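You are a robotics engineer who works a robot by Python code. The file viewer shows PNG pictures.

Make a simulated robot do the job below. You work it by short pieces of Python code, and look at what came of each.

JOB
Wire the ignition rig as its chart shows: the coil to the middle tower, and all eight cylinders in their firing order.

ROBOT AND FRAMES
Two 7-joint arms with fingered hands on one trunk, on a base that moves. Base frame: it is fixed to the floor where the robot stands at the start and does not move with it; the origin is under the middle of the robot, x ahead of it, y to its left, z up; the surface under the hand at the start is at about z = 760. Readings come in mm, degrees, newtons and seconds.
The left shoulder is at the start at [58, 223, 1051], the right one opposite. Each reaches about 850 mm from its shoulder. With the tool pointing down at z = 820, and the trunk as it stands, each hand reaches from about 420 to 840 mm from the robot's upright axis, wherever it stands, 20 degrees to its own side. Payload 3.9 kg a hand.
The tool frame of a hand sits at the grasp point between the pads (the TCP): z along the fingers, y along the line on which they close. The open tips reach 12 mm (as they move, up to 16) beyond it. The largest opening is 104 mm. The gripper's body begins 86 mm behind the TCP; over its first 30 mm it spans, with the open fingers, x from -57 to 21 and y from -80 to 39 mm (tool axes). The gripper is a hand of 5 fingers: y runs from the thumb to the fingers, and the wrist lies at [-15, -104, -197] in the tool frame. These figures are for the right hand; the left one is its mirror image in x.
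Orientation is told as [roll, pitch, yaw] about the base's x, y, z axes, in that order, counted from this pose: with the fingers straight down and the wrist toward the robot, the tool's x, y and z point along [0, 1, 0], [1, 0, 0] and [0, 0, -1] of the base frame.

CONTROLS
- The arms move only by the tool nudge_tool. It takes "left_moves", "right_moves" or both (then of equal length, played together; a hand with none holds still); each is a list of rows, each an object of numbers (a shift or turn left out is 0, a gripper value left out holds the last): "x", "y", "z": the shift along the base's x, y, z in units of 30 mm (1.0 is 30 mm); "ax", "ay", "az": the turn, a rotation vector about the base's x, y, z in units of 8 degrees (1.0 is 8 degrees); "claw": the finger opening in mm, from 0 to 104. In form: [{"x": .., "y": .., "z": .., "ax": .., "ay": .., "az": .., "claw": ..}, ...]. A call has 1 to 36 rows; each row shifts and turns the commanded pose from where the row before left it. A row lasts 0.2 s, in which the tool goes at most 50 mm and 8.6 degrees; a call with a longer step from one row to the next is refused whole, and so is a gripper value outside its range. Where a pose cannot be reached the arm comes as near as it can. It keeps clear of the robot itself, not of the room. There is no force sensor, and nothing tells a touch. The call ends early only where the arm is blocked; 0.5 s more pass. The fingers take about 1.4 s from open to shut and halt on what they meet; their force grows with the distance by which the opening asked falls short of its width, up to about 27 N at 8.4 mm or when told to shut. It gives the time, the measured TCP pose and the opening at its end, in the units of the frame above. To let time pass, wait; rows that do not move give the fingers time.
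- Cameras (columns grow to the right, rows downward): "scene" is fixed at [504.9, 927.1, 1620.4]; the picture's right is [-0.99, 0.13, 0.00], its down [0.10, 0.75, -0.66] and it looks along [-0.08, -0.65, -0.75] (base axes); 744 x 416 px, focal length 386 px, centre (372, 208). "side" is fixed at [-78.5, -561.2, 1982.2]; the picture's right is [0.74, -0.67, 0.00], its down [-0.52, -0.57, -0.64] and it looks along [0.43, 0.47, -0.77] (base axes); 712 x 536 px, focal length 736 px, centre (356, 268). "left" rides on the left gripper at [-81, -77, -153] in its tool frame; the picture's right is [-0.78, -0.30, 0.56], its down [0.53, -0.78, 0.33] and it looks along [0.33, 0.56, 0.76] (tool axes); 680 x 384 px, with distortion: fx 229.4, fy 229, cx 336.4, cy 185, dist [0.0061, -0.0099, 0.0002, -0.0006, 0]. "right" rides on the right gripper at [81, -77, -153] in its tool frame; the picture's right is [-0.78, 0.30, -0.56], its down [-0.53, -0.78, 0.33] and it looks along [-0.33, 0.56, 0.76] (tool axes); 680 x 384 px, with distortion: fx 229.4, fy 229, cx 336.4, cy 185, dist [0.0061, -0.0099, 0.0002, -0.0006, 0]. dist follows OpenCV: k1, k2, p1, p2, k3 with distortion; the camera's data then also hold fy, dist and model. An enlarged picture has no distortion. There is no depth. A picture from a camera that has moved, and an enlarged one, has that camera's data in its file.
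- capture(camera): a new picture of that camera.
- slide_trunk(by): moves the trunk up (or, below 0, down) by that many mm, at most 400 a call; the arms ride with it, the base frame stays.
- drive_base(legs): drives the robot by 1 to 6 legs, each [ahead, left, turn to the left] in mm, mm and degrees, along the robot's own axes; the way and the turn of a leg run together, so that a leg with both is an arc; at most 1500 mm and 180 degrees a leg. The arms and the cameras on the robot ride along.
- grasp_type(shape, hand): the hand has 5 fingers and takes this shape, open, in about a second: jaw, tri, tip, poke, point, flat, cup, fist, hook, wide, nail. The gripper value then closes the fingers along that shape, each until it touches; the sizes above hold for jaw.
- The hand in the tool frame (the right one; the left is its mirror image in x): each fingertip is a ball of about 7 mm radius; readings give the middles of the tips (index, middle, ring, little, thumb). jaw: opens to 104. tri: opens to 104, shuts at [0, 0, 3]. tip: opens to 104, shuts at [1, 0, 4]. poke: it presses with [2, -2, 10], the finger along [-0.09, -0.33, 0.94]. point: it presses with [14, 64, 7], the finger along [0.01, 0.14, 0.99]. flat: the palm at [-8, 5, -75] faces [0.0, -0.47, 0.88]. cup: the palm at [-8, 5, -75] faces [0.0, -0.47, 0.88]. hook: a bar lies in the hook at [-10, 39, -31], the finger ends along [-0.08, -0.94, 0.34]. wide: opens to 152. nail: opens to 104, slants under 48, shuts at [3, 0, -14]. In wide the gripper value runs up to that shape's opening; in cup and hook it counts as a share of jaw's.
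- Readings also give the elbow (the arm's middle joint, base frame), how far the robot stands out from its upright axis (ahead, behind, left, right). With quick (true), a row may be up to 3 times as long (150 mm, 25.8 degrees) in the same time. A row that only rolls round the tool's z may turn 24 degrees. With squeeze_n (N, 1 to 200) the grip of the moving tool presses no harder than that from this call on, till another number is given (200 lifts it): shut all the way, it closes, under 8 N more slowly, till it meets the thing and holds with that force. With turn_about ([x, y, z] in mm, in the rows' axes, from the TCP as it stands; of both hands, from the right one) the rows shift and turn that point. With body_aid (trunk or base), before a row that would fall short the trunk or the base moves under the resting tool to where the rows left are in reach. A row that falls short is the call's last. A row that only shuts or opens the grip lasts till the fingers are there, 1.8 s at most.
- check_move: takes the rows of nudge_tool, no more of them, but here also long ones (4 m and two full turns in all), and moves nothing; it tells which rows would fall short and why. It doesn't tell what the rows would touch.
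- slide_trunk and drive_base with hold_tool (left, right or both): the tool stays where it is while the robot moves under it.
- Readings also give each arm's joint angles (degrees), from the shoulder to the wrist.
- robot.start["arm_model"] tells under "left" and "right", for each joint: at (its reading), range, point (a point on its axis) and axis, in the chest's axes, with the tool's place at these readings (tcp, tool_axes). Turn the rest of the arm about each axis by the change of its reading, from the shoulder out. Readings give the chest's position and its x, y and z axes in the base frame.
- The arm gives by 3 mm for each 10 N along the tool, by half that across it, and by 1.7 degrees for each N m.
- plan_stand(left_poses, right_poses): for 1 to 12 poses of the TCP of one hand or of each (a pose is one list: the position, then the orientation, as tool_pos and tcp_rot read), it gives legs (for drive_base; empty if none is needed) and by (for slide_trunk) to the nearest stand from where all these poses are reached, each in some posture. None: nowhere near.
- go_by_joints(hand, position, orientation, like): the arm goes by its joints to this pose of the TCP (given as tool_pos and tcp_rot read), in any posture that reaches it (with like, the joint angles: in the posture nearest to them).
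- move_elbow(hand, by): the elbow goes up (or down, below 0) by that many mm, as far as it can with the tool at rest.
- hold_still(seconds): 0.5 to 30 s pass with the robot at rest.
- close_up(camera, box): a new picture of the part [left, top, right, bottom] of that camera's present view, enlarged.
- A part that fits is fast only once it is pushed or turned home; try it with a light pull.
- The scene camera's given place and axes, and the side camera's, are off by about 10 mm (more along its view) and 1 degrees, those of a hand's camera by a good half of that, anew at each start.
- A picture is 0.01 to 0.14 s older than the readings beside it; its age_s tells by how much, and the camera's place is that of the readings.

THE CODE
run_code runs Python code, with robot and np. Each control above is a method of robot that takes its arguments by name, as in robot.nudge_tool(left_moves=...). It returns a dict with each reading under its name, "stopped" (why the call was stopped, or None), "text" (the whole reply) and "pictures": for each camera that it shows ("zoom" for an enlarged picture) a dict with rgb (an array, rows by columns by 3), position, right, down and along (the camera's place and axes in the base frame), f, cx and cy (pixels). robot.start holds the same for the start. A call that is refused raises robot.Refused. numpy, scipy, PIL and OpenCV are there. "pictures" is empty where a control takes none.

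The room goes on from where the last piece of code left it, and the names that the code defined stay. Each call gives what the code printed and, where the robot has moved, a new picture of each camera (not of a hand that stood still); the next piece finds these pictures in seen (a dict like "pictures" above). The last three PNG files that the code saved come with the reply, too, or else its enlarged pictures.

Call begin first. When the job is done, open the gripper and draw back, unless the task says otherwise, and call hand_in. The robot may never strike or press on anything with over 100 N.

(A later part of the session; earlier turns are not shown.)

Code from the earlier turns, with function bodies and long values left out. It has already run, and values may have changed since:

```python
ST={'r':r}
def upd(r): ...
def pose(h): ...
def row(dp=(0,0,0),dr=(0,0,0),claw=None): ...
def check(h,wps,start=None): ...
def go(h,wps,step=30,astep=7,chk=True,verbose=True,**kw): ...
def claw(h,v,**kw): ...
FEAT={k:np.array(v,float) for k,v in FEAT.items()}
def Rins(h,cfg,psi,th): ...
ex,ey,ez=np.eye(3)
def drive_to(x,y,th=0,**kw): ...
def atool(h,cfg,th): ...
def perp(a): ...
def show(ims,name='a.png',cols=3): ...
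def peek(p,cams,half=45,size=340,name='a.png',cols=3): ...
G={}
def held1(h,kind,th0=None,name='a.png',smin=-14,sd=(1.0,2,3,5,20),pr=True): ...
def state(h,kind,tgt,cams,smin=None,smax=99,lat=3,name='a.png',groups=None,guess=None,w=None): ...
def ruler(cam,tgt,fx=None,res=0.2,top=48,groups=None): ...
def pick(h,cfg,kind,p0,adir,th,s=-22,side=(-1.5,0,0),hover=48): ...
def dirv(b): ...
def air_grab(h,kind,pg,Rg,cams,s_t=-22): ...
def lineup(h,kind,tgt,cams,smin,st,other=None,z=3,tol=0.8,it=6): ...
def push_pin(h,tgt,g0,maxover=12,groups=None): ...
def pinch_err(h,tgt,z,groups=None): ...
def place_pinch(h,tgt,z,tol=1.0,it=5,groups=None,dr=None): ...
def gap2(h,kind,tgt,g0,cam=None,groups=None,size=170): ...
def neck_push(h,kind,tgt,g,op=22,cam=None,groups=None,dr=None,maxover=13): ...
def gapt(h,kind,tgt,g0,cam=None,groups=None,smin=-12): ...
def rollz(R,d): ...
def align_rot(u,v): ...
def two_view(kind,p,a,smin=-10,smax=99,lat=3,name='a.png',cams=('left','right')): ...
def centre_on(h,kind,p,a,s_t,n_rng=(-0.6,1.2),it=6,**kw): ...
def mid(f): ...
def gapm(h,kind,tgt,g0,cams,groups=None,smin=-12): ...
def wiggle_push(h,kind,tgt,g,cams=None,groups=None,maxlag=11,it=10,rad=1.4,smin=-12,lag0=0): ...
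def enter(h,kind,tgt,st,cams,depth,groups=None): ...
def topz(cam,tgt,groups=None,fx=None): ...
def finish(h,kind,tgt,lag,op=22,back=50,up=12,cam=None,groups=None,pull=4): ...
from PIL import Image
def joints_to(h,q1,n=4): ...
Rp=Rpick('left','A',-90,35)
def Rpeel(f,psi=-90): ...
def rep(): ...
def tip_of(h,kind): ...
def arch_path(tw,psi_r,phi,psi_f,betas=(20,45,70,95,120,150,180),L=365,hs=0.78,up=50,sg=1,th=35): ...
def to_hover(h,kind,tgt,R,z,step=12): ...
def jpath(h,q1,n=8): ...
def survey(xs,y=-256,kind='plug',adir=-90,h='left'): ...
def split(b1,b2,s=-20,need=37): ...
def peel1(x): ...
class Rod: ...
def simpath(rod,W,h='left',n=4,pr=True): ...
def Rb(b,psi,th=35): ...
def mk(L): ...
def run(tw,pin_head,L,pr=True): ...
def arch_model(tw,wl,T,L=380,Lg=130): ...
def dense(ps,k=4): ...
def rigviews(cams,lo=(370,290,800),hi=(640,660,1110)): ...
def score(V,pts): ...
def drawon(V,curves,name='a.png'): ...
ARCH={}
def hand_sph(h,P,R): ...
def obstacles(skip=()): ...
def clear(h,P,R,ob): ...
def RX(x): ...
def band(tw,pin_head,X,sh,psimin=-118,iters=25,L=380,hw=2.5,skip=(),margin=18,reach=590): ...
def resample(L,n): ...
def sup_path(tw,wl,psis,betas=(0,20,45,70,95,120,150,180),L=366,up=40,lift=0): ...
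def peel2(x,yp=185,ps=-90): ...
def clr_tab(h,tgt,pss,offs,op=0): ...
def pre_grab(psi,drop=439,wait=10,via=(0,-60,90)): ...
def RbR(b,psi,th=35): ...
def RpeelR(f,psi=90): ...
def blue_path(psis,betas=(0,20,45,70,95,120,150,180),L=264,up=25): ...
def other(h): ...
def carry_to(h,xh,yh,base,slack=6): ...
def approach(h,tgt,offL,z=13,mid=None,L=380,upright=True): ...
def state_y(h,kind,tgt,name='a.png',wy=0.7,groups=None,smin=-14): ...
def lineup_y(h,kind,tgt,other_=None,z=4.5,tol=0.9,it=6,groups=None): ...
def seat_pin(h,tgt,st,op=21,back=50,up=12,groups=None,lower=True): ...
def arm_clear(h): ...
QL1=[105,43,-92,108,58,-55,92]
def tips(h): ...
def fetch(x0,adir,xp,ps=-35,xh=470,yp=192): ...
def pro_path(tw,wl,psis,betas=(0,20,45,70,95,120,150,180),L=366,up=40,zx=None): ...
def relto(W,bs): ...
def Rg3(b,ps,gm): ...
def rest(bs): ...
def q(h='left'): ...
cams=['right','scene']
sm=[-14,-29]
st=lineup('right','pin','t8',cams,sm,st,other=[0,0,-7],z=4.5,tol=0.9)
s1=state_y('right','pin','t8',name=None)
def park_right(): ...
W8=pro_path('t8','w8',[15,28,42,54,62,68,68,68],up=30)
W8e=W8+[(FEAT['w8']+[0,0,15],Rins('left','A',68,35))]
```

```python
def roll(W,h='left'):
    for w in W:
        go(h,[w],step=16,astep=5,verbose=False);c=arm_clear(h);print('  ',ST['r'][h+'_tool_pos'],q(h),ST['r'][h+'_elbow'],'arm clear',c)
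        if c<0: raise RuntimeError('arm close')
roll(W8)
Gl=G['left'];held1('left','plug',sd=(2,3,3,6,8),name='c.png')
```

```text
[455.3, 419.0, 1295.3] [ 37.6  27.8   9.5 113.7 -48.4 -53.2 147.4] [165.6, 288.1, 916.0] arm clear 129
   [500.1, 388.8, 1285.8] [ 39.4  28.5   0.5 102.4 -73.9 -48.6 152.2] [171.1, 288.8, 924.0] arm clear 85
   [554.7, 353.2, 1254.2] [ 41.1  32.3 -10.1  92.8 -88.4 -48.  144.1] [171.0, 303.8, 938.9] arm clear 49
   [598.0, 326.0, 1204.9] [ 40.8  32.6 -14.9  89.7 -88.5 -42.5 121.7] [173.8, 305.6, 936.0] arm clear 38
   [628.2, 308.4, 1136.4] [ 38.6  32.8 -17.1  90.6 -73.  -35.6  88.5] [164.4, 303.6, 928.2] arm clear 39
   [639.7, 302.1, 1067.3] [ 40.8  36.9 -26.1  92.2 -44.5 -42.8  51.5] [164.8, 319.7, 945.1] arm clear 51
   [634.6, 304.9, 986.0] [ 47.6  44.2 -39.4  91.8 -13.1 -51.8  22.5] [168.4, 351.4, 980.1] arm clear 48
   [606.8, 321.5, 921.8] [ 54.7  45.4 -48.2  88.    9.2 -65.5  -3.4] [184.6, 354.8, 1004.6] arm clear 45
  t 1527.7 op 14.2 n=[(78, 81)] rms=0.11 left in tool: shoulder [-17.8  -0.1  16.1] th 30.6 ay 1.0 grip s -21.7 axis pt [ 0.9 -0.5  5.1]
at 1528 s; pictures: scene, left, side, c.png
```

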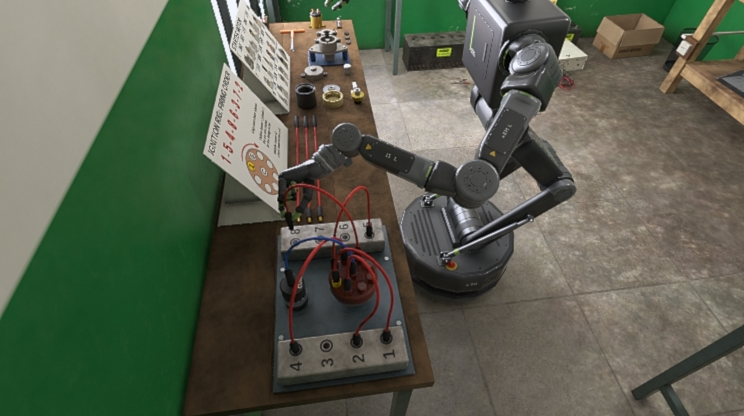

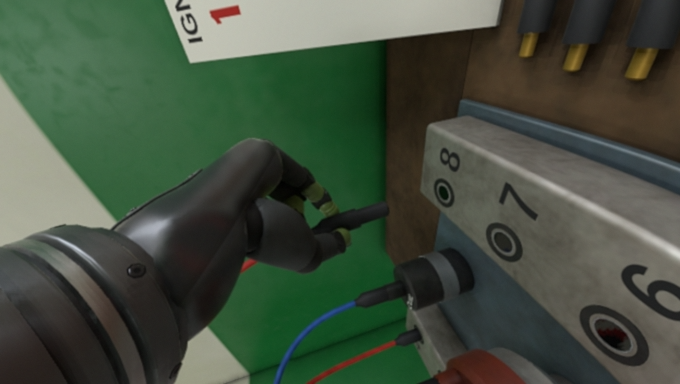

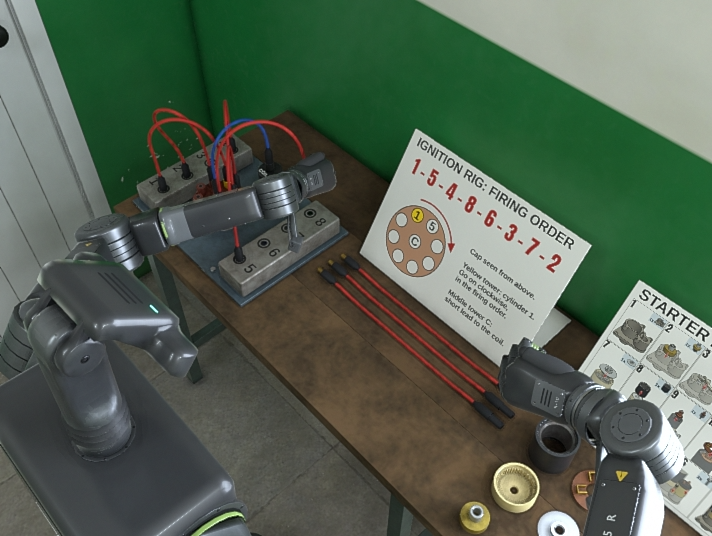

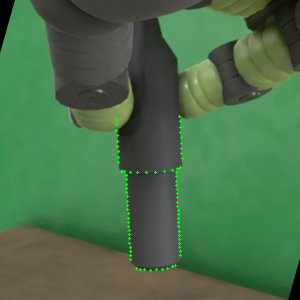

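```python
to_hover('left','plug','w8',Rins('left','A',68,33),16);print('arm',arm_clear('left'))
cams=['left','scene'];sm=[-12,-8]
st=state('left','plug','w8',cams,smin=sm,name='b.png')
st=lineup('left','plug','w8',cams,sm,st,z=4.5,tol=0.9)
```

```text
left at [606.9 316.1 882.8] [ 57.    0.  -22.2] err [ 0.8 -2.   0.7] [ 0.   0.  -0.2] q [51.7, 44.0, -50.8, 85.6, 3.0, -62.1, 0.8] elb [179.2, 346.9, 992.1]
arm 37
boot [609.  319.  860.6] axis% [   0.1    0.  -100. ] miss [(-0.0, 0.0), (-0.0, -0.1)] ang [-0.0, -0.0] ['n=[(78, 79)] rms=0.12', 'n=[(52, 63)] rms=0.15']
  tip-hole [1.55, -1.37, 18.39] shoulder-hole [1.5, -1.4, 46.1] tilt [0.0, 0.0] | th 33.0 ay 0.0 s -20.7 axpt [ 1.6 -0.2  5.9] op 12.9 holes [3, 99]
boot [607.7 320.6 846.6] axis% [  -0.4    0.2 -100. ] miss [(-0.0, 0.0), (-0.0, -0.3)] ang [0.0, 0.0] ['n=[(75, 79)] rms=0.15', 'n=[(55, 63)] rms=0.16']
  tip-hole [0.15, 0.21, 4.44] shoulder-hole [0.3, 0.2, 32.1] tilt [-0.3, 0.1] | th 33.0 ay -0.3 s -20.8 axpt [1.1 1.2 5.3] op 12.9 holes [2, 99]
at 1532 s; pictures: scene, left, side, b.png, a.png
```

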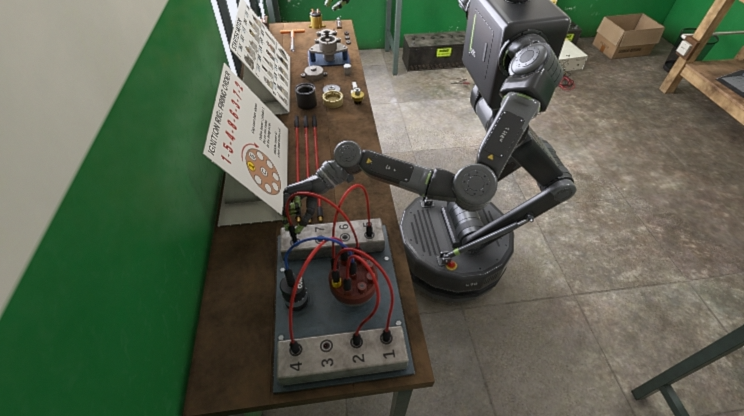

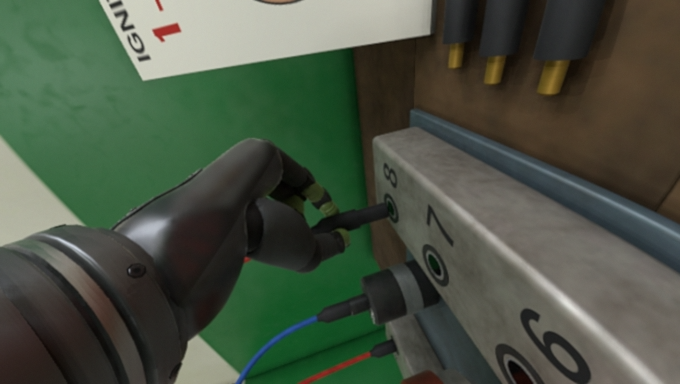

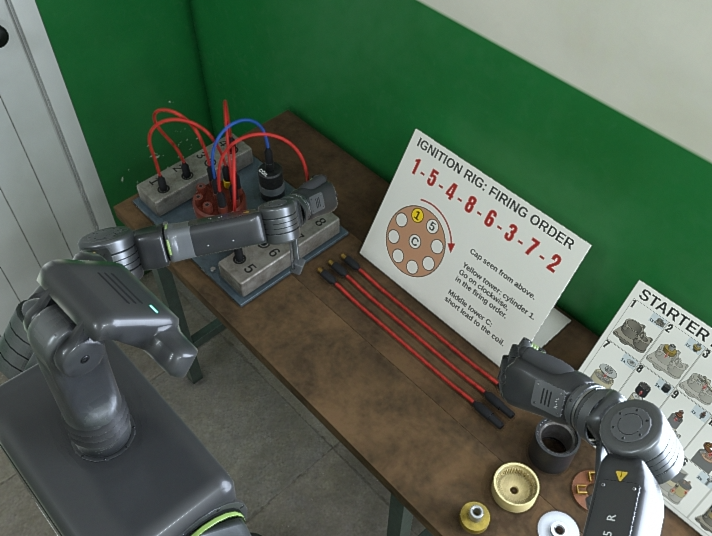

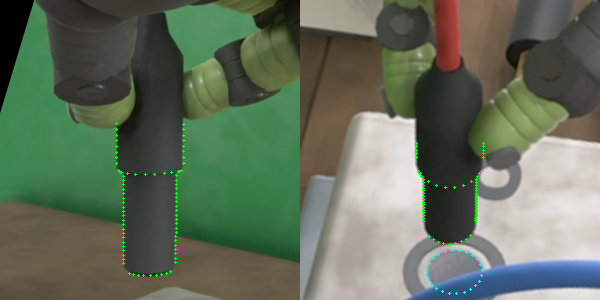

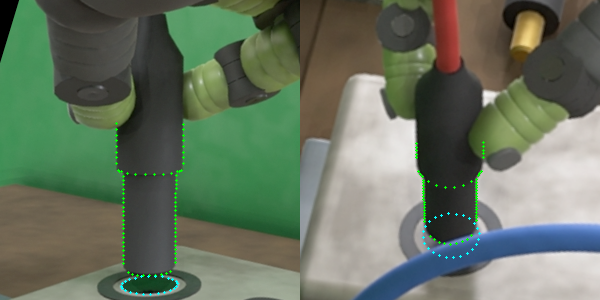

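```python
def seat_plug(tgt,st,gp,cam='scene',cams=['left'],back=40):
    g=enter('left','plug',tgt,st,cams,7,groups=gp)
    g,lag=wiggle_push('left','plug',tgt,g,cams,groups=gp,it=14);Image.open('a.png').save('b.png')
    t=topz(cam,tgt);print('top',t)
    if g<0.8 and (t is None or t<43): finish('left','plug',tgt,lag,op=24,cam=cam,back=back)
    rep();return g,lag
g,lag=seat_plug('w8',st,[['w7'],['w6']])
```

```text
entered: gap 19.4 lat [-0.1  0.1] tilt [ 0.1 -0.1] n=[(53, 54)] rms=0.10 holes 1 gaps [19.4]
  gap 17.66 tilt [-0.7, 0.7] lag 3.2 slip 0.1 wig 0 n=[(47, 48)] rms=0.09 holes 1 gaps [17.7]
  gap 16.46 tilt [-1.2, 1.3] lag 7.0 slip 0.1 wig 0 n=[(44, 46)] rms=0.10 holes 1 gaps [16.5]
  gap 7.90 tilt [-0.9, 1.0] lag 5.2 slip -2.7 wig 1 n=[(30, 38)] rms=0.14 holes 1 gaps [7.9]
  gap 6.72 tilt [0.3, -0.4] lag 8.0 slip -1.7 wig 0 n=[(19, 28)] rms=0.13 holes 1 gaps [6.7]
  gap 6.47 tilt [1.4, -1.5] lag 10.5 slip -1.4 wig 1 n=[(20, 28)] rms=0.20 holes 1 gaps [6.5]
  gap 5.54 tilt [-0.2, 0.3] lag 8.1 slip 0.6 wig 1 n=[(27, 28)] rms=0.09 holes 1 gaps [5.5]
  gap 0.22 tilt [0.6, -0.7] lag 8.3 slip -2.1 wig 1 n=[(26, 28)] rms=0.18 holes 0 gaps [0.2]
top 46.6
t 1543.4 base [-36.3, -87.5, 0.1] chest [-52.9, -93.4, 1147.2] [-262.0, 129.0]
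  left [605.8, 318.0, 838.2] [57.5, -0.5, -21.8] op 12.6 q [47.6, 41.6, -50.8, 81.1, -3.1, -57.5, 5.2] elb [171.2, 338.2, 971.8]
  right [446.7, -336.0, 1136.2] [-55.2, -0.3, 125.0] op 20.2 q [136.1, 67.6, -124.2, 95.4, -19.0, 60.9, 45.7] elb [103.8, -610.5, 1233.9]
at 1543 s; pictures: scene, left, side, a.png, b.png
```

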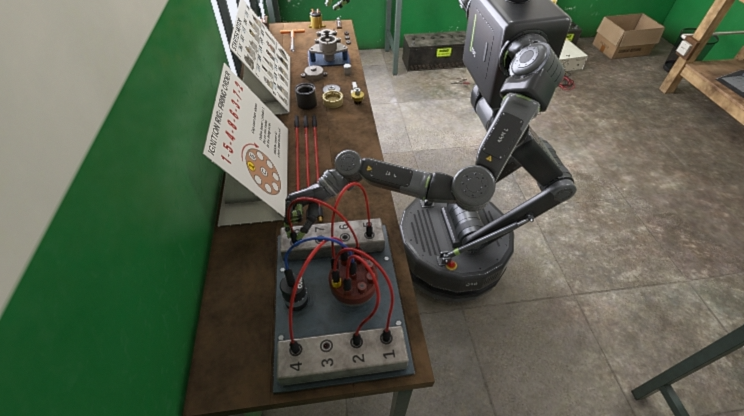

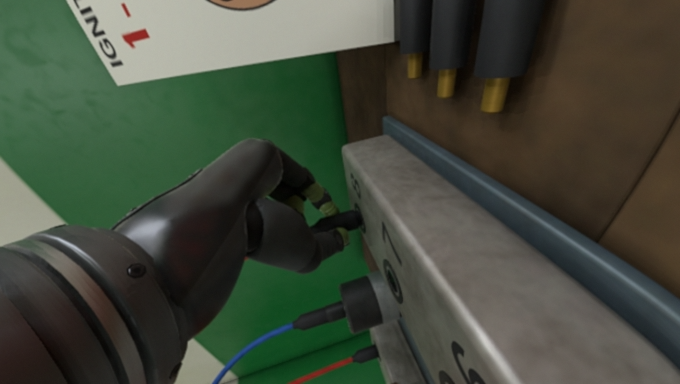

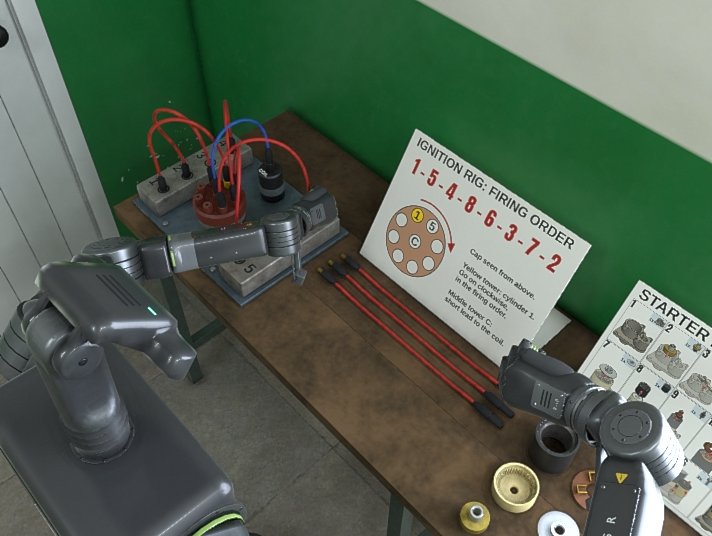

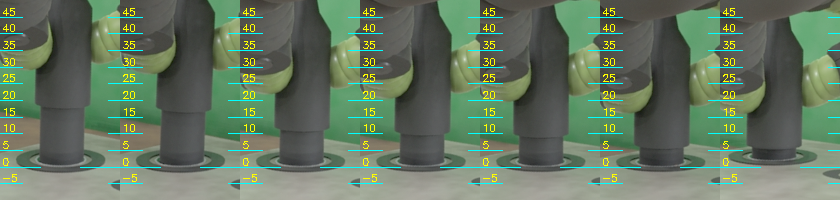

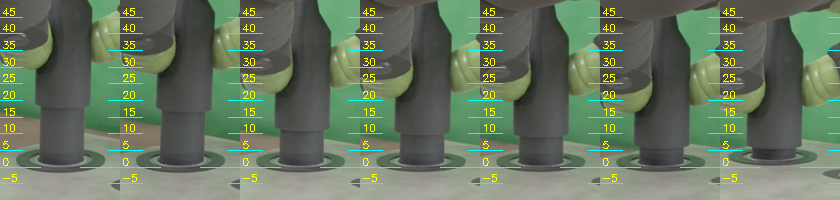

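```python
def wiggle_top(h,tgt,lag0,cam='scene',maxlag=11.5,it=8,rad=1.4):
    z0=pose(h)[0][2];cmd=-lag0;ims=[]
    for i in range(it):
        lag=(pose(h)[0][2]-z0)-cmd;dz=float(np.clip(maxlag-lag,0,4));ph=i*0.8+0.4
        pts=[np.zeros(3)]+[rad*np.array([np.cos(ph+k*np.pi/3),np.sin(ph+k*np.pi/3),0]) for k in range(6)]+[np.zeros(3)]
        r=upd(robot.nudge_tool(**{h+'_moves':[row(pts[k+1]-pts[k]-dz*ez/7) for k in range(7)]}));cmd-=dz
        t=topz(cam,tgt);lag=(pose(h)[0][2]-z0)-cmd;print('  top',t,'lag',round(lag,1),'z',pose(h)[0][2]);ims.append(ruler(h,tgt,res=0.25,top=55))
        if t is None or t<42.6 or r.get('stopped') or z0-pose(h)[0][2]>10: break
    show(ims,cols=8);return t,lag
t,lag=wiggle_top('left','w8',lag)
```

```text
top 43.6 lag 9.8 z 836.5
  top 42.8 lag 10.0 z 835.0
  top 42.2 lag 11.1 z 834.6
at 1549 s; pictures: scene, left, side, a.png
```

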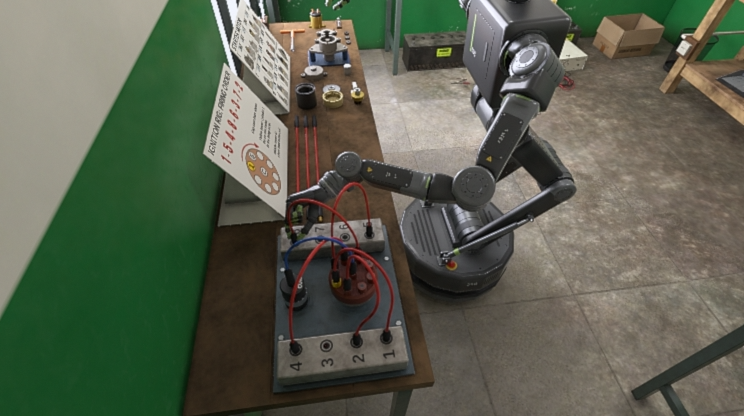

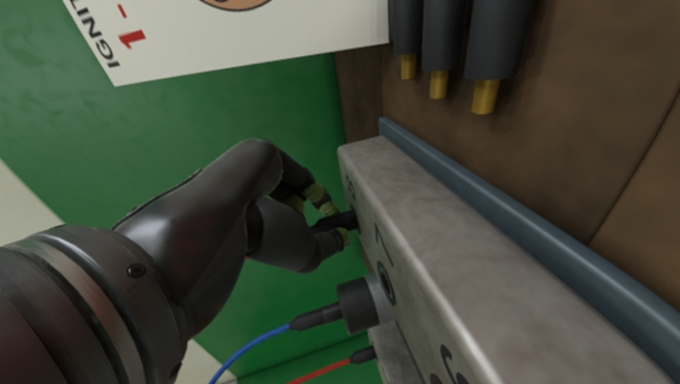

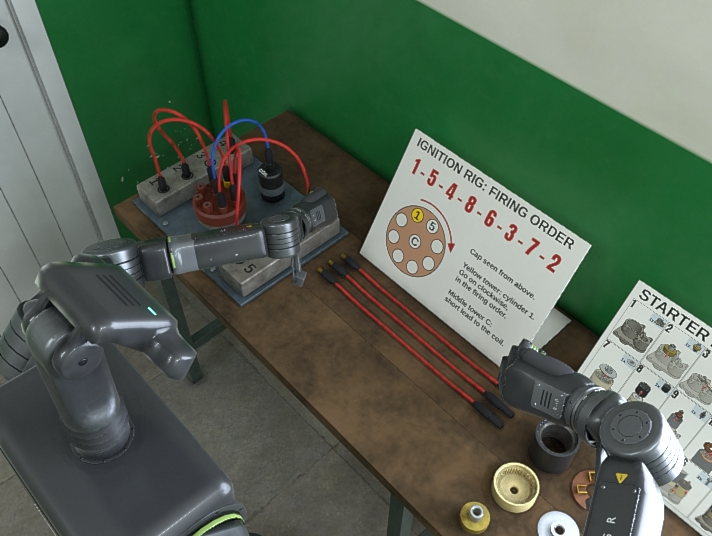

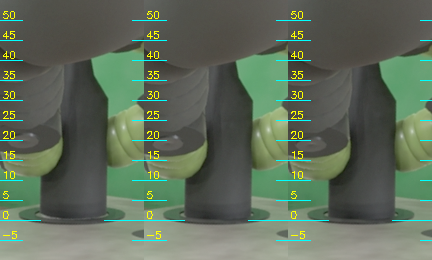

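```python
t,lag=wiggle_top('left','w8',lag,it=1);Image.open('a.png').save('b.png')
_=finish('left','plug','w8',lag-1,op=24,cam='scene',back=40)
rep();print(topz('left','w8',[['w7'],['w6']]),topz('scene','w8'),topz('scene','w5'),topz('scene','w4'),topz('side','w8'))
show([ruler(c,k,res=0.2,top=55) for c,k in(('left','w8'),('scene','w8'),('scene','w5'))],'c.png')
```

```text
top 42.2 lag 11.4 z 834.5
  pressed top 42.2 [605.5 317.3 833.8]
  pulled top 42.2 [604.5 317.5 837.2]
  free top 42.2
t 1556.9 base [-36.3, -87.5, 0.1] chest [-50.1, -91.4, 1144.7] [-262.0, 129.0]
  left [588.6, 280.6, 848.5] [57.0, -0.1, -21.9] op 25.4 q [47.5, 41.0, -52.0, 88.4, -3.4, -65.5, 5.8] elb [178.1, 334.4, 968.3]
  right [446.9, -335.0, 1135.0] [-55.0, -0.3, 124.9] op 20.2 q [136.3, 67.6, -124.2, 95.3, -19.0, 61.0, 45.9] elb [99.3, -610.7, 1230.2]
None 42.3 40.6 42.2 41.0
at 1557 s; pictures: scene, left, side, b.png, a.png, c.png
```

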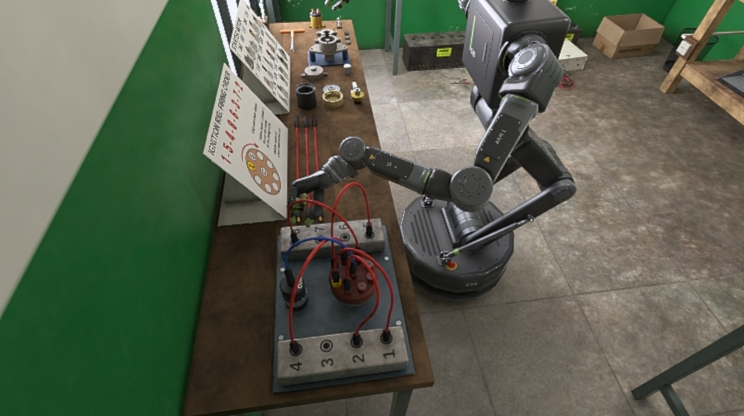

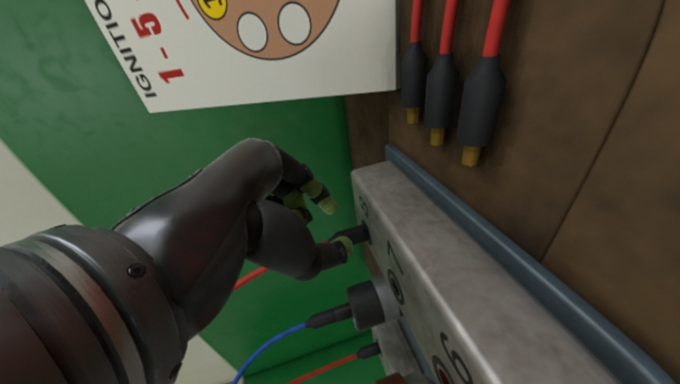

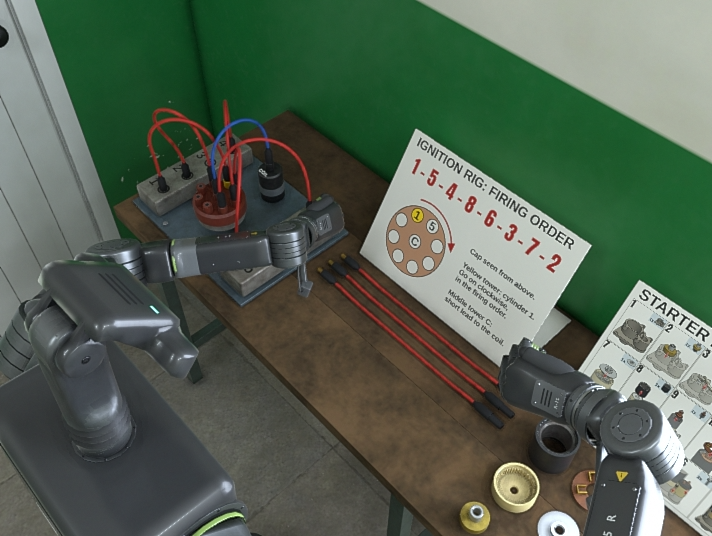

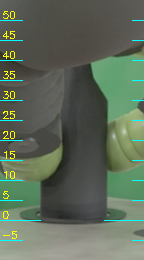

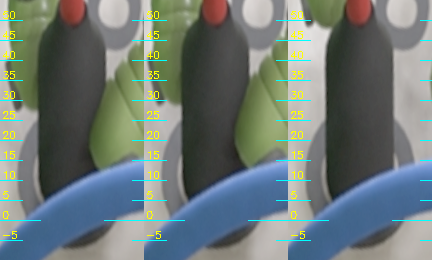

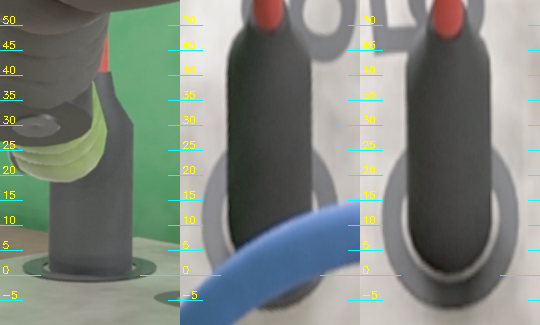

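```python
RL=pose('left')[1];go('left',[([565,245,880],RL),([520,170,1000],RL),([490,80,1080],Rins('left','A',30,45))],step=22)
drive_to(-40,-200);joints_to('left',QL1,3)
V=rigviews(['scene','side'])
def refit(k,V,Ts=range(-150,151,30)):
    sc=[(score(V,dense(arch_model('t'+k,'w'+k,T).ps)),T) for T in Ts];ps=arch_model('t'+k,'w'+k,min(sc)[1]).ps;t=np.linspace(0,1,len(ps))[:,None]
    from scipy.optimize import minimize
    f=lambda x:ps+np.sin(np.pi*t)**2*x[:3]+np.sin(np.pi*t)*np.sin(2*np.pi*t)*x[3:]
    r=minimize(lambda x:score(V,dense(f(x)))+2e-4*x@x,np.zeros(6),method='Nelder-Mead',options=dict(initial_simplex=np.vstack([np.zeros(6),np.eye(6)*12]),maxfev=500));ARCH[k]=f(r.x);print(k,min(sc),r.fun,r.x.round())
refit('8',V);refit('5',V);drawon(V,ARCH.values(),'b.png')
go('left',[([530,-234,900],Rp),([530,-234,835],Rp)],step=25);claw('left',21.5);upd(robot.hold_still(seconds=0.5))
B=survey([541,572])
p1=split(B[0],B[1]);print(p1)
go('left',[([p1[0]-12,-234,830],Rp)],step=20,verbose=False);upd(robot.hold_still(seconds=0.5))
B=survey([p1[0],572]);Image.open('a.png').save('c.png');drawon(V,ARCH.values(),'b.png')
```

```text
left at [ 491.7   78.9 1079.9] [ 45.2  -0.3 -60.1] err [ 1.7 -1.1 -0.1] [-0.2 -0.3 -0.1] q [65.1, 36.3, -36.1, 120.4, 43.4, -90.6, -21.3] elb [232.5, 316.1, 1031.2]
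base [-43.1, -200.4, 0.3] L [484.5, -28.7, 1080.4] R [444.2, -443.4, 1135.7] out [554.0, 388.0, 484.0, 592.0] t 1563.1
0.33 [487.1, -96.8, 1076.8] [24.5, -14.5, -45.3] [83.1, 40.6, -60.1, 116.7, 50.1, -76.3, 19.7] [241.3, 223.3, 1108.2] 1565.2
0.67 [494.3, -131.3, 1067.2] [-2.5, -18.2, -21.2] [90.0, 40.2, -71.5, 112.2, 52.6, -68.4, 53.5] [244.0, 221.6, 1140.1] 1566.6
1.0 [518.1, -131.4, 1072.7] [-30.0, -9.9, 6.2] [102.3, 43.2, -88.5, 108.2, 57.5, -56.7, 90.6] [230.0, 231.0, 1188.0] 1568.1
8 (np.float32(2.4596107), -150) 1.6777279100241869 [-3. -1.  2.  5.  5. -2.]
5 (np.float32(5.6069784), -150) 3.2966862761692286 [ 6.  1.  7.  6. -1. -8.]
left at [ 529.2 -231.7  834. ] [-34.9   0.    0.3] err [-0.8  2.3 -1. ] [0.1 0.  0.3] q [77.3, 25.9, -94.7, 87.2, 41.5, -36.8, 95.7] elb [274.2, 148.0, 1060.8]
[ 541.  -256.5  768.5] [  -0.2 -100.     0.1] n=[(86, 101)] rms=0.09 x=[-0.  -0.   0.5  0.1  0. ]
[ 572.  -256.5  768.5] [  -0.2 -100.     0.2] n=[(91, 101)] rms=0.09 x=[-0.1 -0.   0.5  0.1  0.1]
  at [ 0.9 -1.   1.8]
[ 535.  -256.5  768.5]
[ 535.5 -256.9  768.7] [ -4.  -99.9   1.2] n=[(82, 101)] rms=0.12 x=[-1.2  0.   0.9  2.3  0.7]
[ 573.2 -257.   768.6] [  -1.1 -100.     0.3] n=[(85, 101)] rms=0.11 x=[-1.4  0.   1.   0.7  0.2]
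at 1579 s; pictures: scene, right, left, side, a.png, c.png, b.png
```

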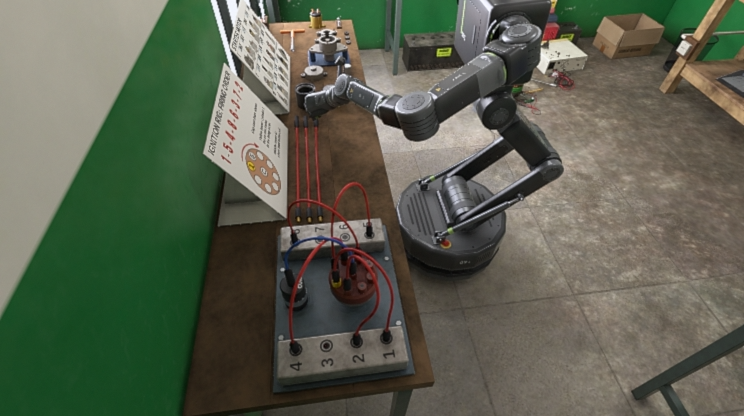

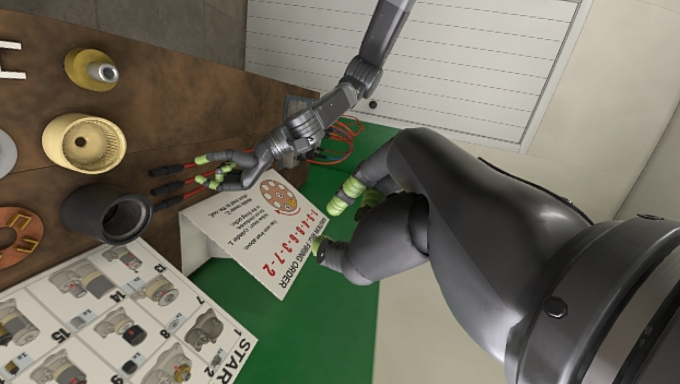

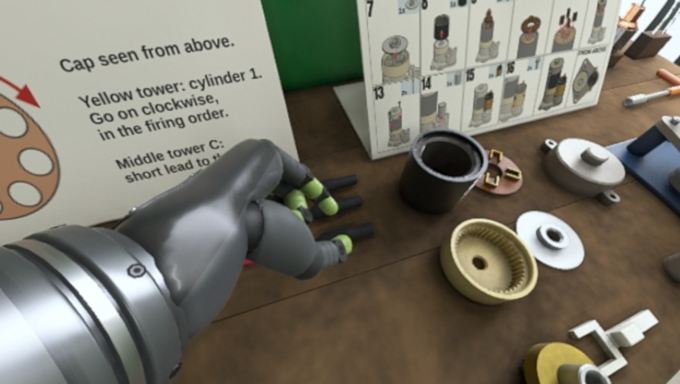

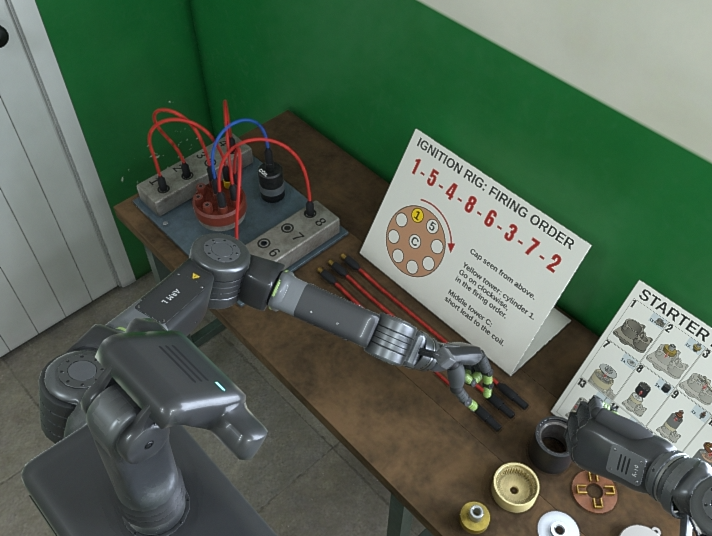

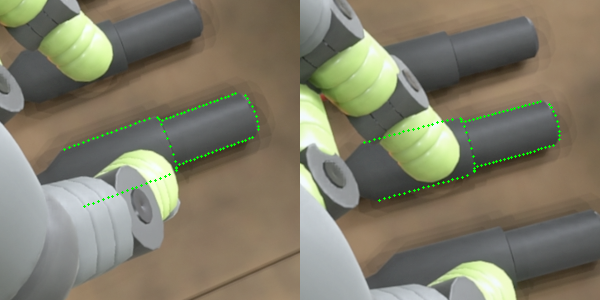

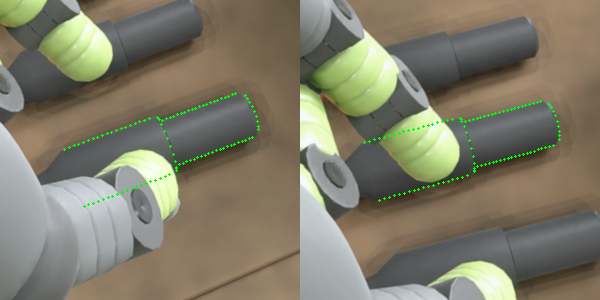

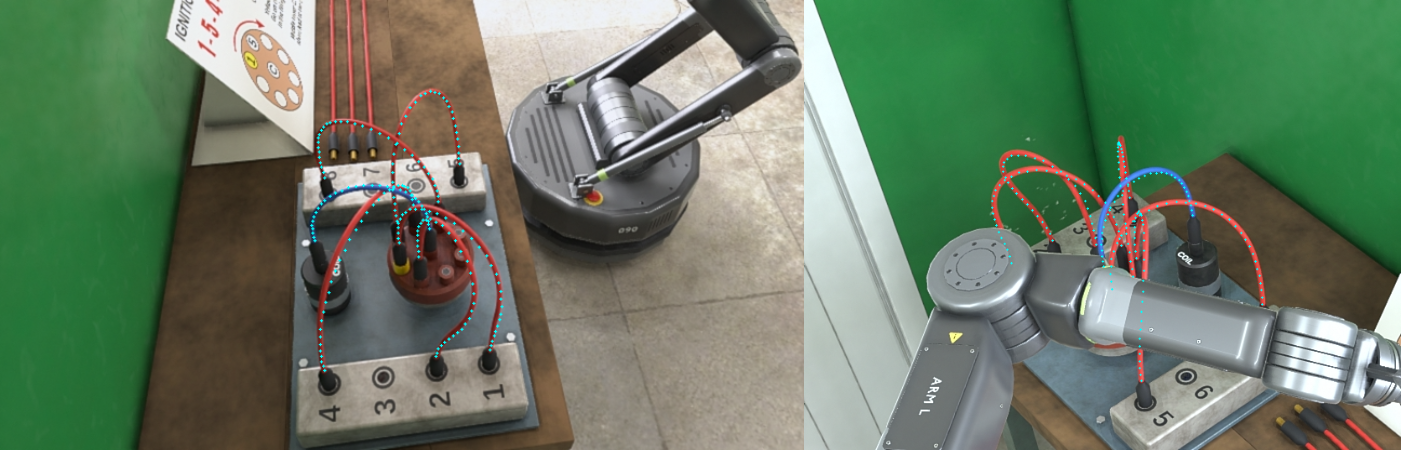

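```python
ob=obstacles();clr_tab('right','t7',(-40,-30,-20,-10,0,10,20),[(0,0,22),(0,0,48),(-20,0,55),(-40,0,55),(-70,0,55)])
def fetch(x0,adir,xp,xh=470,yp=192):
    pick('left','A','plug',[x0,-257],adir,35,side=(-1,0,0));Gl=G['left'];print('tips',tips('left'))
    assert 22<tips('left')<30
    x=min(x0,xp,560)-8
    go('left',[([x0-6,-223,830],Rpeel(5)),([x,-190,900],Rpeel(35)),([x-10,-130,970],Rpeel(65)),([x-20,-50,1030],Rpeel(90,-90))],step=15,astep=5)
    drive_to(-35,30,hold_tool='left');x=min(xp-12,560);R9=Rpeel(90,-92)
    W=[([x-10,50,1110],R9),([x-3,yp-50,1180],R9),([x,yp-8,1225],R9),([x,yp,1260],R9),([xh,yp-25,1345],R9)]
    print(check('left',W)[1][:20])
    go('left',W[:2],step=15,astep=5);go('left',W[2:4],step=6,astep=3);go('left',W[4:],step=8,astep=3)
    held1('left','plug',sd=(2,3,3,4,8),name='b.png');G['left']=Gl
def cross_branch():
    for i in range(5):
        if q()[5]<-15 or ST['r']['left_elbow'][2]<960: break
        upd(robot.move_elbow(hand='left',by=-45));print(q(),ST['r']['left_elbow'])
fetch(535.5,-92,541);cross_branch()
```

```text
-40 [(6, 0), (5, 7), (-5, 7), (4, 5), (27, 5)]
-30 [(9, 0), (2, 7), (0, 7), (13, 6), (36, 3)]
-20 [(12, 0), (4, 7), (9, 7), (23, 6), (46, 3)]
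-10 [(11, 1), (9, 7), (17, 7), (32, 7), (56, 3)]
0 [(10, 1), (11, 1), (26, 7), (41, 7), (59, 1)]
10 [(9, 1), (11, 1), (26, 1), (42, 1), (57, 1)]
20 [(3, 11), (9, 11), (24, 1), (40, 1), (56, 1)]
boot [ 537.9 -256.8  769. ] [ -4.8 -99.8   2.9] n=[(85, 101)] rms=0.10 x=[-2.6  0.  -0.3  0.8  1.6]
 z err 1.9
 z err 0.2
closed 12.1
  t 1587.9 op 12.9 n=[(77, 81)] rms=0.08 left in tool: shoulder [-18.5  -3.1  15.1] th 33.4 ay -2.5 grip s -21.9 axis pt [-0.2 -2.1  3. ]
tips 25.779643131742535
left at [ 508.3  -50.4 1028.1] [-124.9   -0.1    0. ] err [ 0.8 -0.4 -1.9] [ 0.1 -0.1  0. ] q [63.7, 49.9, -90.2, 85.0, 62.2, 52.2, 122.6] elb [180.7, 259.6, 1034.4]
base [-35.7, 27.7, 0.4] L [508.7, -52.9, 1029.8] R [452.4, -214.1, 1135.8] out [587.0, 388.0, 395.0, 593.0] t 1598.5
every row is in reac
left at [ 525.9  144.9 1180.5] [-125.1   -0.2   -2. ] err [-0.1  2.9  0.5] [-0.1 -0.2 -0. ] q [75.6, 52.2, -81.4, 97.4, 70.6, 32.1, 121.6] elb [196.9, 497.2, 1078.2]
left at [ 527.6  192.3 1258.7] [-125.1    0.4   -2.1] err [-1.4  0.3 -1.3] [-0.1  0.4 -0.1] q [86.3, 58.3, -81.8, 97.3, 64.8, 26.7, 137.7] elb [181.4, 520.6, 1125.3]
left at [ 470.9  166.1 1347.8] [-125.     0.1   -2. ] err [ 0.9 -0.9  2.8] [ 0.   0.1 -0. ] q [87.1, 60.8, -67.8, 110.3, 92.1, 10.7, 113.7] elb [164.9, 528.9, 1132.9]
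  t 1610.2 op 13.3 n=[(76, 81)] rms=0.12 left in tool: shoulder [-17.5  -0.2  17.1] th 34.3 ay -0.8 grip s -22.1 axis pt [0.8 0.1 4.6]
[ 73.6  56.6 -50.  110.3  84.1   2.  116.3] [176.7, 515.0, 1092.5]
[ 73.7  56.6 -50.1 110.3  84.1   2.1 116.2] [177.3, 516.3, 1095.5]
[ 73.7  56.6 -50.1 110.3  84.1   2.1 116.2] [177.3, 516.3, 1095.5]
[ 73.7  56.6 -50.1 110.3  84.1   2.1 116.2] [177.3, 516.3, 1095.5]
[ 73.7  56.6 -50.1 110.3  84.1   2.1 116.2] [177.3, 516.3, 1095.5]
at 1614 s; pictures: scene, right, left, side, a.png, b.png
```

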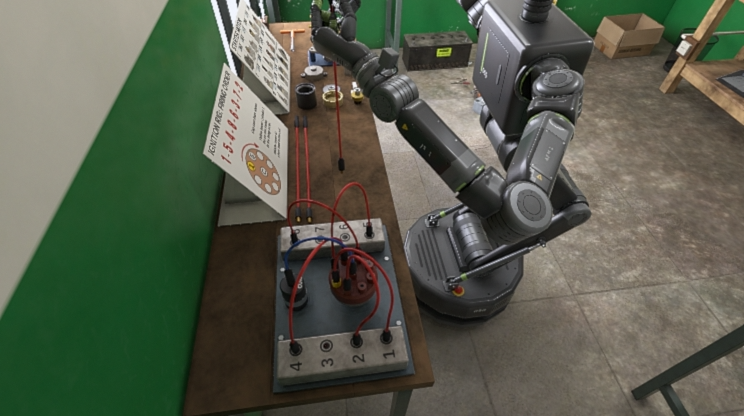

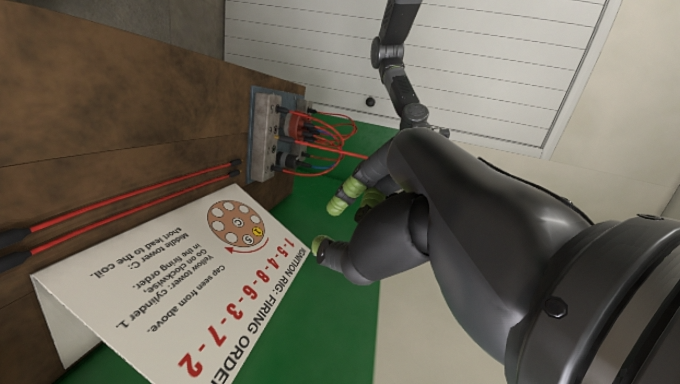

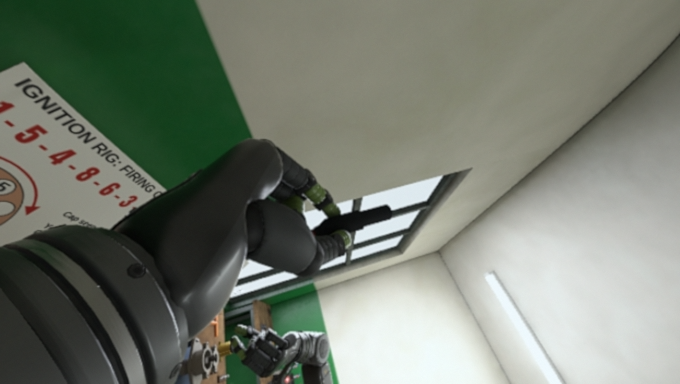

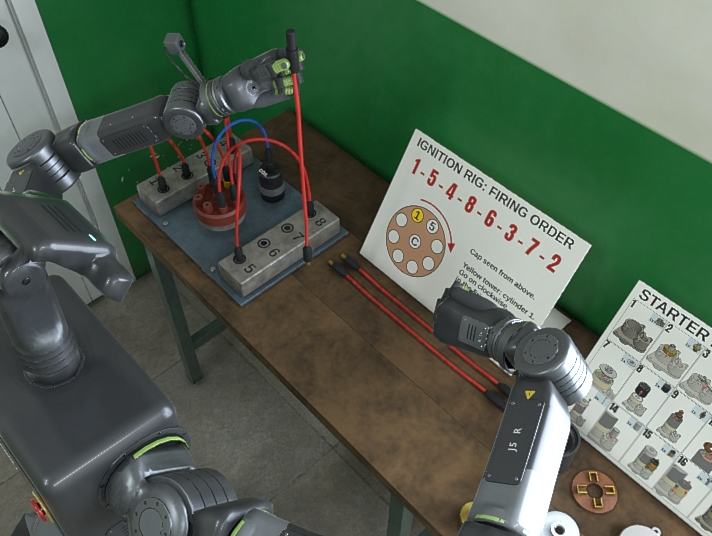

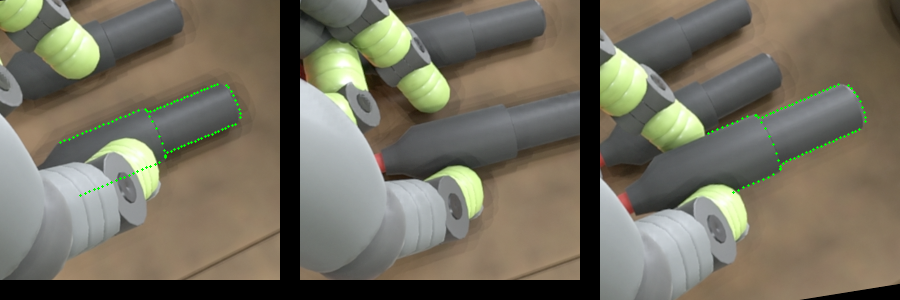

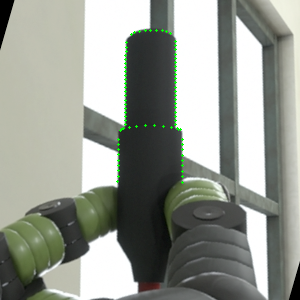

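```python
P=pose('left')[0]
def cross2(ps=-92):
    P=pose('left')[0]
    for gm in(4,8,12,15):
        go('left',[(P,Rg3(0,ps,gm))],astep=4,verbose=False,chk=False);upd(robot.move_elbow(hand='left',by=-45));print(gm,q(),ST['r']['left_elbow'])
        if q()[5]<-15: return True
if cross2():
    go('left',[(P,Rg3(0,-70,4))],astep=3)
    go('left',[([470,170,1346],Rb(0,-35))],astep=3)
```

```text
4 [ 83.9  60.2 -60.6 109.3  52.3   3.6 150.8] [167.4, 525.6, 1123.6]
8 [ 90.9  62.  -68.2 108.   32.8   5.6 170.8] [159.6, 532.5, 1143.1]
12 [102.5  63.8 -80.8 107.   32.3   8.5 173.6] [150.9, 536.2, 1171.9]
15 [112.3  63.9 -91.6 106.   33.7  10.2 173.3] [145.8, 537.5, 1200.0]
at 1621 s; pictures: scene, left, side
```

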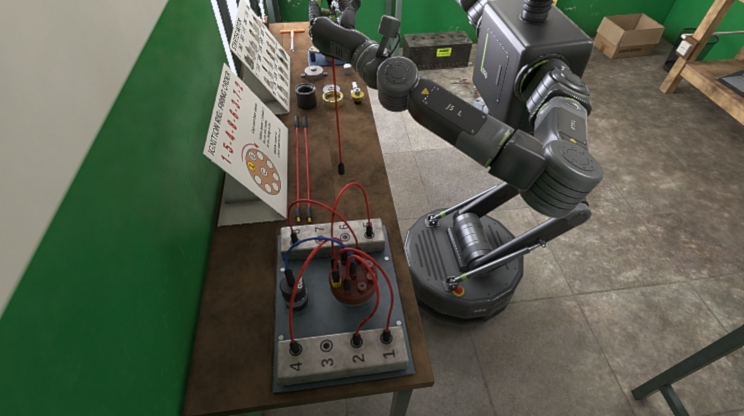

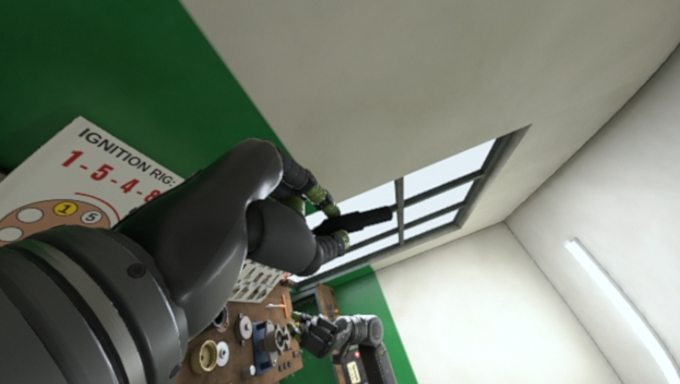

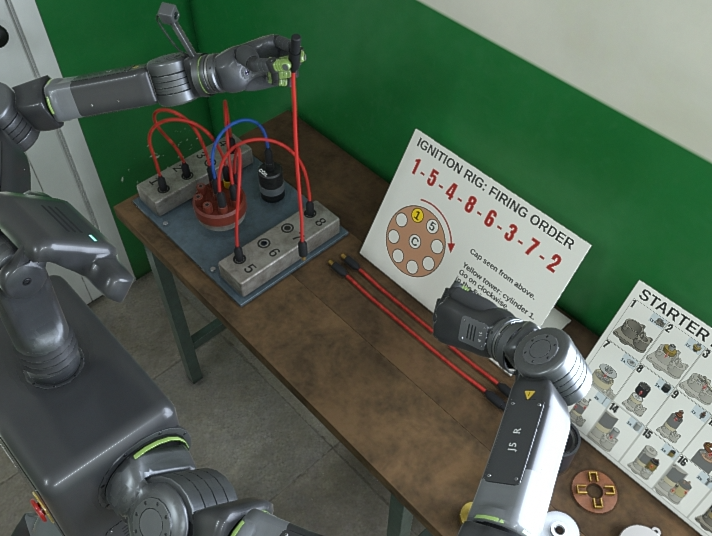

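```python
ps=-92;gm=15
for i in range(12):
    ps+=3;gm=max(0,gm-3);go('left',[(P,Rg3(0,ps,gm))],astep=5,verbose=False,chk=False)
    if ST['r']['left_elbow'][2]>1010: upd(robot.move_elbow(hand='left',by=-50))
    print(ps,gm,q(),ST['r']['left_elbow'])
    if q()[5]<-18 or q()[4]>125: break
if q()[5]<-15: go('left',[([470,170,1346],Rb(0,-35))],astep=3)
```

```text
-89 12 [ 99.9  63.9 -77.2 109.2  37.9   3.4 166.3] [150.3, 538.0, 1170.0]
-86 9 [ 69.7  54.4 -38.6 112.2  69.  -14.3 123.3] [184.2, 509.1, 1079.1]
-83 6 [ 55.8  37.  -15.7 114.7  62.8 -31.5 115. ] [213.9, 443.4, 1002.1]
left at [ 468.6  169.5 1344.6] [-125.    -0.2   55.2] err [-1.4 -0.5 -1.4] [ 0.2 -0.1  0.2] q [53.5, 11.8, -24.8, 128.4, -27.4, -66.6, 142.3] elb [252.1, 313.0, 953.0]
at 1632 s; pictures: scene, left, side
```

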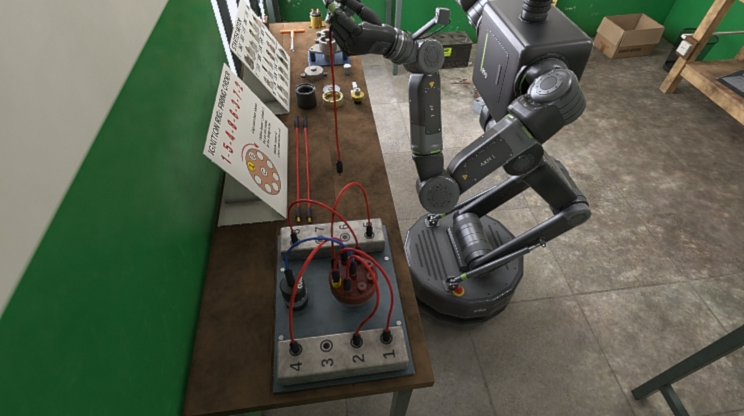

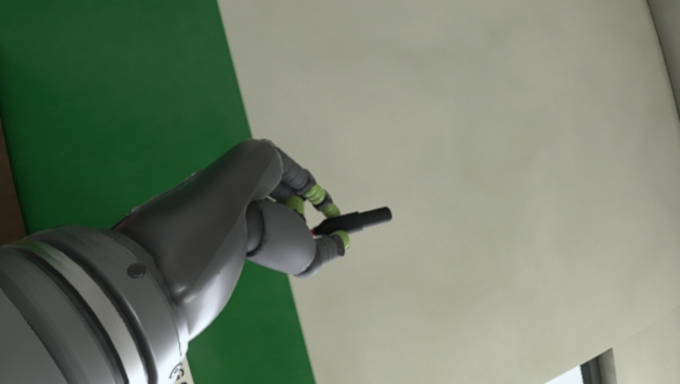

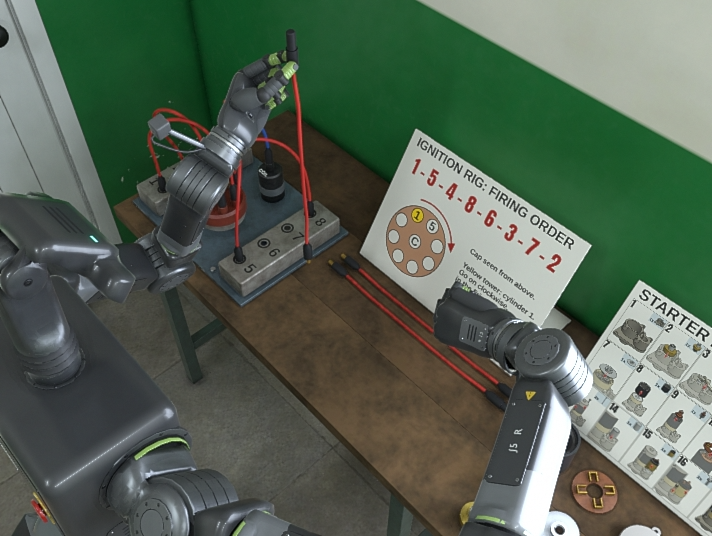

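```python
upd(robot.move_elbow(hand='left',by=40));ob=obstacles()
def evalpath(tw,wl,psis,ph,bs,**kw):
    W=pro_path(tw,wl,psis,**kw);We=W+[(FEAT[wl]+[0,0,66],Rins('left','A',psis[-1],35)),(FEAT[wl]+[0,0,20],Rins('left','A',psis[-1],35))]
    rod=Rod(FEAT[tw]+[0,0,41],ph);o=simpath(rod,[(W[0][0],Rb(0,-35))]+We,pr=False)
    tipc=[round((np.linalg.norm(P+42*R@atool('left','A',35)-ob[0],axis=1)-ob[1]-8).min()) for P,R in We]
    print(psis,[round(float(v[0]),1) for v in o],round(o[-1][2]),'\n   clear',[(round(clear('left',P,R,ob).min()),int(clear('left',P,R,ob).argmin())) for P,R in We],'tip',tipc)
    seq=relto([(W[0][0],Rb(0,-35))],(-60,380))+relto([(W[0][0],Rb(0,-20))],(-50,180))+relto(We,bs);print('  ',check('left',seq)[1][:170].split('\n')[0]);return W
W7=evalpath('t7','w7',[10,20,32,45,58,68,74,76],-35,(-40,-110),up=45)
Gl=G['left'];held1('left','plug',sd=(2,3,3,4,8),name='c.png');G['left']=Gl
pg,Rg=pre_grab(3,drop=440,wait=8)
air_grab('right','pin',pg,Rg,['scene','side']);print(tips('right'))
```

```text
[10, 20, 32, 45, 58, 68, 74, 76] [1.4, 6.0, 0.9, 0.8, -1.3, -3.3, -3.9, -3.7, -2.0, 0.9] 11 
   clear [(153, 17), (100, 17), (59, 17), (47, 17), (61, 16), (66, 1), (41, 0), (33, 0), (33, 2), (27, 2)] tip [294, 288, 246, 198, 139, 80, 33, 53, 47, 53]
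   every row is in reach
  t 1633.2 op 13.7 n=[(78, 81)] rms=0.09 left in tool: shoulder [-17.3  -1.2  18.5] th 34.6 ay -2.1 grip s -22.8 axis pt [ 1.4 -0.4  5.6]
right at [403.1 169.6 928.8] [-55.1   0.3  93. ] err [-0.8  3.8  0.2] [-0.3 -0.1  0. ] q [109.9, 1.8, -121.8, 114.9, 13.3, -52.8, 46.9] elb [308.8, -187.5, 1227.5]
boot [473.1 166.8 906.6] axis% [   0.5    0.2 -100. ] miss [(0.0, 0.0), (0.0, -0.1)] ang [-0.0, -0.0] ['n=[(70, 70)] rms=0.27', 'n=[(68, 68)] rms=0.09']
  air [  1.1   5.8 -21.9] n=[(66, 66)] rms=0.09
  air [  1.8  -0.7 -22.7] n=[(66, 66)] rms=0.12
  air [  1.6   0.6 -23.5] n=[(66, 66)] rms=0.10
  air [  0.9   0.9 -20.4] n=[(66, 66)] rms=0.12
  air [  1.2   0.9 -20.4] n=[(66, 66)] rms=0.10
20 19.9; 16.5 18.7; 0 17.8; 
  t 1660.4 op 17.8 n=[(56, 58)] rms=0.11 right in tool: shoulder [12.2 -1.  19.2] th 39.1 ay -2.2 grip s -19.4 axis pt [-2.8 -0.3  6.9]
22.71145085634117
at 1661 s; pictures: scene, right, side, c.png, b.png, a.png
```

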